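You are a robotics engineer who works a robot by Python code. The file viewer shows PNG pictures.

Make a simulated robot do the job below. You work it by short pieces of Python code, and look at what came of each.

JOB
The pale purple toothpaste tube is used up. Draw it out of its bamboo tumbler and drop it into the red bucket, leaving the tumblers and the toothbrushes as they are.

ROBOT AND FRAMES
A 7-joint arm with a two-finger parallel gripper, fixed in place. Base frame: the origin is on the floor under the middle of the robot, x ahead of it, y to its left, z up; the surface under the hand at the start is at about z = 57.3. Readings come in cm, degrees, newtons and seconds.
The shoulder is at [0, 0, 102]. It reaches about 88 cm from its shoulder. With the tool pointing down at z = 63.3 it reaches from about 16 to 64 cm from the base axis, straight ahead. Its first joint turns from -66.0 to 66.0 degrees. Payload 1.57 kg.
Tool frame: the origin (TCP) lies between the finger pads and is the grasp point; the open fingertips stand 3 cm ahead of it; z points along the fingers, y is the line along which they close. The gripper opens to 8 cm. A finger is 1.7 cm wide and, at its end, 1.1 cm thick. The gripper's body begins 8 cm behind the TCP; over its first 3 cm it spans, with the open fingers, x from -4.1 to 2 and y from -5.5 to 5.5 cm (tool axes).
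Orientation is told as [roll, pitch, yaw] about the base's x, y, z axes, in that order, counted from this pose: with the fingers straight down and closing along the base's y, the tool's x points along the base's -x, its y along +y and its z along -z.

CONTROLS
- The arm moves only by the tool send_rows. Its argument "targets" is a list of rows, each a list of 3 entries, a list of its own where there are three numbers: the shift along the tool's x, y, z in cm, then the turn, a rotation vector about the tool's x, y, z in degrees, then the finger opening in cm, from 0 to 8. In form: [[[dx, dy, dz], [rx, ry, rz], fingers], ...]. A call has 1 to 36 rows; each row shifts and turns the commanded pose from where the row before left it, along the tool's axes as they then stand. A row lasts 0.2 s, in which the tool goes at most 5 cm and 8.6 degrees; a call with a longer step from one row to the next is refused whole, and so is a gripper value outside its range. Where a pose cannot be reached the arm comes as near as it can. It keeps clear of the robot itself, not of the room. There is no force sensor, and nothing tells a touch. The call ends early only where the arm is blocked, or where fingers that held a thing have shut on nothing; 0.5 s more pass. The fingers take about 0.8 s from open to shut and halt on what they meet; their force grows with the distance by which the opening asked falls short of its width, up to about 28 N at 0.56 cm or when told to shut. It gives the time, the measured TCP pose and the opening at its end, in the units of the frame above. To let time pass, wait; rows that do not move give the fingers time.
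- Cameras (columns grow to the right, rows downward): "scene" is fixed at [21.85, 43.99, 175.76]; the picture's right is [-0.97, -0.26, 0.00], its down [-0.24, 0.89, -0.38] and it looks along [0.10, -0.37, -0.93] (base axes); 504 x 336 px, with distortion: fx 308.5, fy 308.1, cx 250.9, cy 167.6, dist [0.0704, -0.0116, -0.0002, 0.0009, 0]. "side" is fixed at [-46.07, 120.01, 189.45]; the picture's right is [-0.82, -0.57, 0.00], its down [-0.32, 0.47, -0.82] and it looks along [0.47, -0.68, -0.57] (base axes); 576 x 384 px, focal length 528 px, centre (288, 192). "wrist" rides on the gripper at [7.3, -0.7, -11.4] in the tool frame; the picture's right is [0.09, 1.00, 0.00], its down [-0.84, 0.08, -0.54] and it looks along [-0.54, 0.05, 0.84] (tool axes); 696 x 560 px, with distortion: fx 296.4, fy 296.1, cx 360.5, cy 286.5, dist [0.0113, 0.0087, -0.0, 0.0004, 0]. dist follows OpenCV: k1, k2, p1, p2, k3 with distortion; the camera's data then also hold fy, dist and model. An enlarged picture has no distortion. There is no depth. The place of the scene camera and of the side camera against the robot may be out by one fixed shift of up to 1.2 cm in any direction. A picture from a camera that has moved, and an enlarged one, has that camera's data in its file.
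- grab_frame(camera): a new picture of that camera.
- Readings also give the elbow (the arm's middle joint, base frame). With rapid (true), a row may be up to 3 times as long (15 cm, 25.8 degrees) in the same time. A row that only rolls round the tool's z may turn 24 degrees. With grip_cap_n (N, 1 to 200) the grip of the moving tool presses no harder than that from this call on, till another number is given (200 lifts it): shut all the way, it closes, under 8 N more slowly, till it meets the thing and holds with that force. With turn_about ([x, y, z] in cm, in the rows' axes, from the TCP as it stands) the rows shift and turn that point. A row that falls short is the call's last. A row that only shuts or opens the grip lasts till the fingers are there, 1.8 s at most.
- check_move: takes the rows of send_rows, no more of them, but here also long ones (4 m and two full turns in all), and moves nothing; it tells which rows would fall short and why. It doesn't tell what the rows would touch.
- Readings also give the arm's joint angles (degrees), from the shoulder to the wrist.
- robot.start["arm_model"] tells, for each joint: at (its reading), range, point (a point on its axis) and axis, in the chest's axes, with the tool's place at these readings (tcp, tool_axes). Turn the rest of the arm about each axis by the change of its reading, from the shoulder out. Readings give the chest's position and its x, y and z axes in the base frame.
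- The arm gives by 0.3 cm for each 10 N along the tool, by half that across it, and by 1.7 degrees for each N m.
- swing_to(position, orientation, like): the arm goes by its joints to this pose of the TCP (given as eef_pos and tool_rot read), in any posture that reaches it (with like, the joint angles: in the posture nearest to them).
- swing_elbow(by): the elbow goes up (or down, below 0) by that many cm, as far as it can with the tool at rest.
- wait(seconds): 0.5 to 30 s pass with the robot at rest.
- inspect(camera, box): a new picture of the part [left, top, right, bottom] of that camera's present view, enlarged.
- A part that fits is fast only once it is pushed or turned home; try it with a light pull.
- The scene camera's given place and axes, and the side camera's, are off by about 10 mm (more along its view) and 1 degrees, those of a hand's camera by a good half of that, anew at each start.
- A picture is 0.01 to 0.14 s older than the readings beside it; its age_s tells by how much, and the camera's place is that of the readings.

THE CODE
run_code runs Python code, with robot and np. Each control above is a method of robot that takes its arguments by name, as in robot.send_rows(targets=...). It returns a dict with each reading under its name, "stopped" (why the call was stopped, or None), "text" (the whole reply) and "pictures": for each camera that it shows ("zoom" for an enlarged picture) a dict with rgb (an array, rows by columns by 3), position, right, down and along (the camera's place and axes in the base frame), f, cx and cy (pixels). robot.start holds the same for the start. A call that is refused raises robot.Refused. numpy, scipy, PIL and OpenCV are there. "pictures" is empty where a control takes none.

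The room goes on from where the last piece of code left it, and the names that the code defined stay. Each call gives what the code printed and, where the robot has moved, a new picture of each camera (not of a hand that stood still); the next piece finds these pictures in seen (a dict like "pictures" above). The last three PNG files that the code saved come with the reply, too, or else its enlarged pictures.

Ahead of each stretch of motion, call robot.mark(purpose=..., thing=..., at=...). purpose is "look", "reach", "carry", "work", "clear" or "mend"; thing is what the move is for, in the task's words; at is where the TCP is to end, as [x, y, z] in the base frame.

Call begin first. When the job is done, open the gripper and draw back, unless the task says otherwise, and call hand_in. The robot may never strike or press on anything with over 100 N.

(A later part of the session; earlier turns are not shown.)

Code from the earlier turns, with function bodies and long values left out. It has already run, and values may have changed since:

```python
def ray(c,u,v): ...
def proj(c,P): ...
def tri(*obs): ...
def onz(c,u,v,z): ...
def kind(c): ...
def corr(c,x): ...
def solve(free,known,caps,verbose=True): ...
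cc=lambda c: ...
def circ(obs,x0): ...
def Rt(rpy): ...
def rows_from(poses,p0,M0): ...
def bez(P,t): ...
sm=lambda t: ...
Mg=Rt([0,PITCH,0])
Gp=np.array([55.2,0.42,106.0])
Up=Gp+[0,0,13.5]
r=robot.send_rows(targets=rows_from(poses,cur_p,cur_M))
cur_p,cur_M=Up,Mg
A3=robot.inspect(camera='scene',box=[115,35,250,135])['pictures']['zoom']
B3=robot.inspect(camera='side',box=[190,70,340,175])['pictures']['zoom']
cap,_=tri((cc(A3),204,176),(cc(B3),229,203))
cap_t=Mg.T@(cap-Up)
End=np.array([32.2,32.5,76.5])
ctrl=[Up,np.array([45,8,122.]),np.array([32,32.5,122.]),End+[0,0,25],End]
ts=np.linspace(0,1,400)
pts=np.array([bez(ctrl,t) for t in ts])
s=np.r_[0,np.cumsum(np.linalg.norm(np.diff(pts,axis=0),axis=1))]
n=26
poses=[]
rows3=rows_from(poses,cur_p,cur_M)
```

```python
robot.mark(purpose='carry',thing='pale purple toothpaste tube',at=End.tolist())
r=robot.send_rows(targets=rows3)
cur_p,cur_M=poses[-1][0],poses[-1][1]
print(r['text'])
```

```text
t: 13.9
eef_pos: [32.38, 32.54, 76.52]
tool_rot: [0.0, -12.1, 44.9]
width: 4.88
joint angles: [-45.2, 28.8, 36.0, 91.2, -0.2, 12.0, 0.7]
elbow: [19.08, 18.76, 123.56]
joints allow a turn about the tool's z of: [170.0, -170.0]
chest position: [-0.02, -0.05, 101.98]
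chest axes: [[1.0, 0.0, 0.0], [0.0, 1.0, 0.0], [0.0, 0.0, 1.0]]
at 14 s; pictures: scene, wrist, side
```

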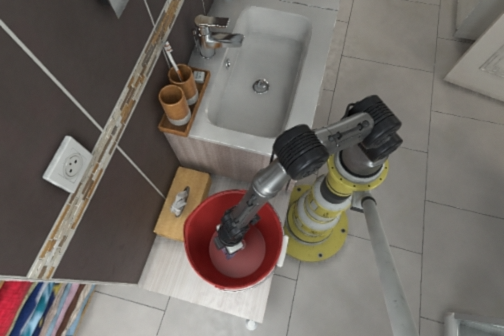

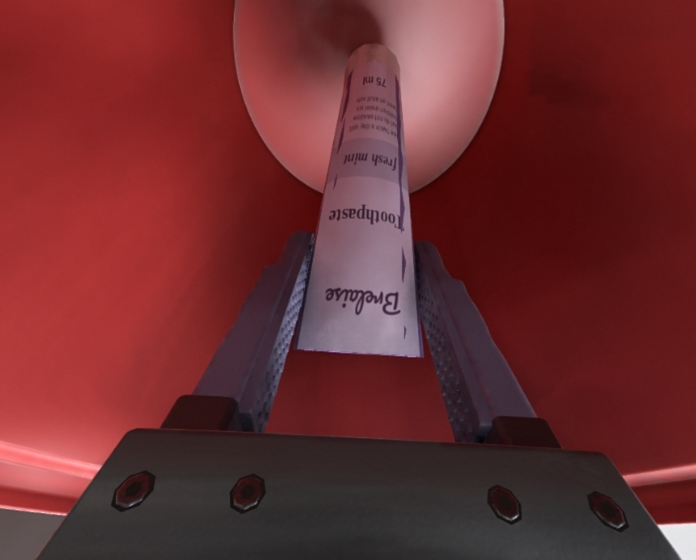

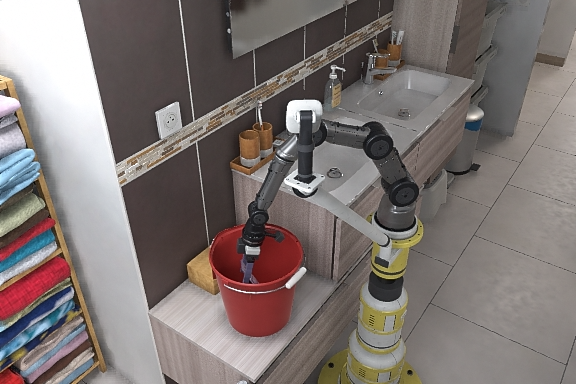

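```python
Out=End+[0,0,26]
n=10
poses=[(cur_p,cur_M,8)]+[(cur_p+(Out-cur_p)*sm(i/n),cur_M,8) for i in range(1,n+1)]
robot.mark(purpose='clear',thing='pale purple toothpaste tube',at=Out.tolist())
r=robot.send_rows(targets=rows_from(poses,cur_p,cur_M))
cur_p=Out
print(r['text'])
_=robot.inspect(camera='scene',box=[140,30,240,150])
_=robot.inspect(camera='side',box=[215,90,315,190])
_=robot.inspect(camera='scene',box=[150,175,330,295])
```

```text
t: 17.0
eef_pos: [32.37, 32.56, 102.38]
tool_rot: [0.0, -12.1, 44.9]
width: 8.0
joint angles: [-45.2, 9.6, 18.4, 90.0, -0.1, 50.0, 0.4]
elbow: [9.97, 10.26, 135.4]
joints allow a turn about the tool's z of: [170.0, -170.0]
chest position: [-0.02, -0.05, 101.98]
chest axes: [[1.0, 0.0, 0.0], [0.0, 1.0, 0.0], [0.0, 0.0, 1.0]]
at 17 s; pictures: scene, wrist, side, 040_zoom.png, 041_zoom.png, 042_zoom.png
```

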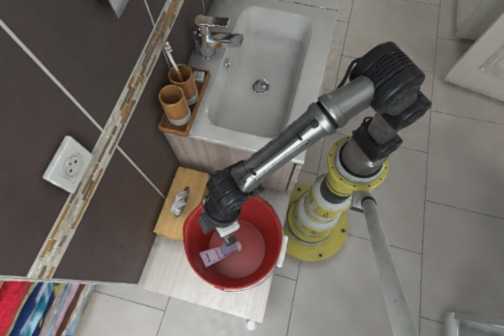

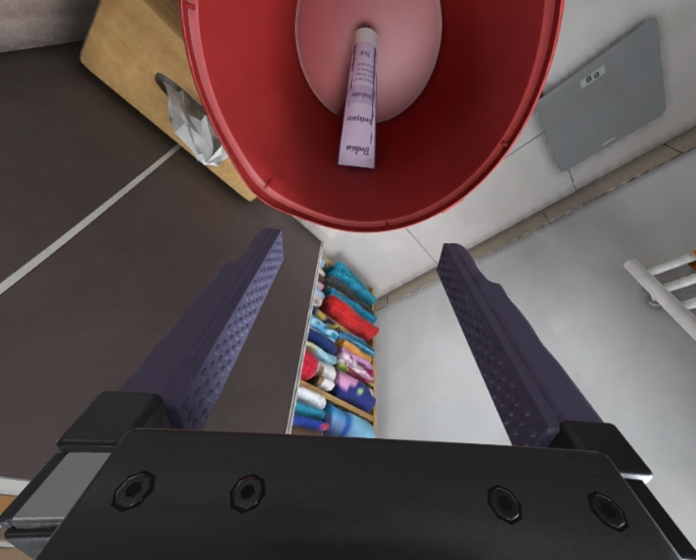

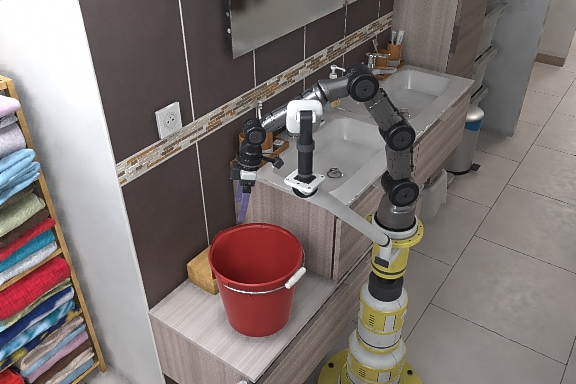

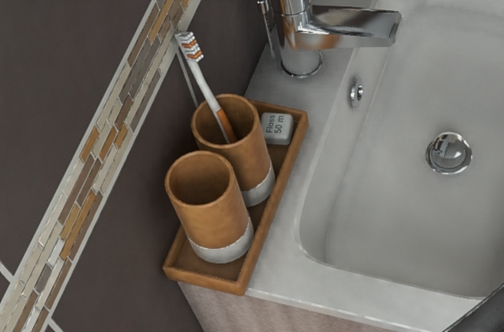

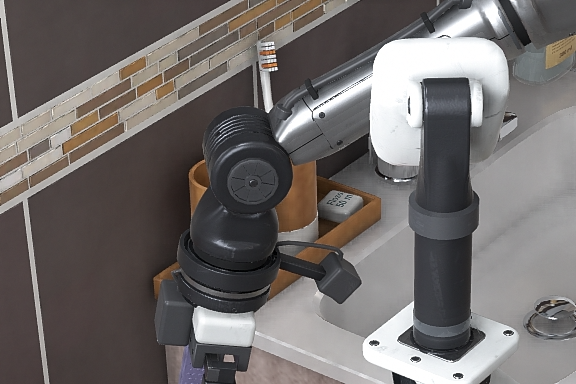

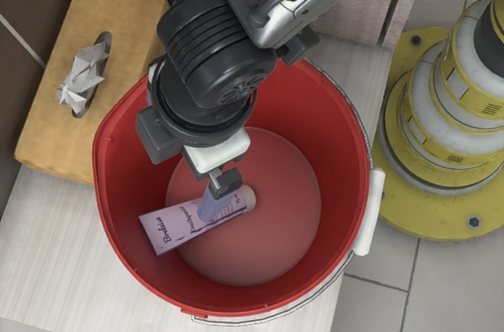

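Request:
hand_in()

```text
Handed in.
```

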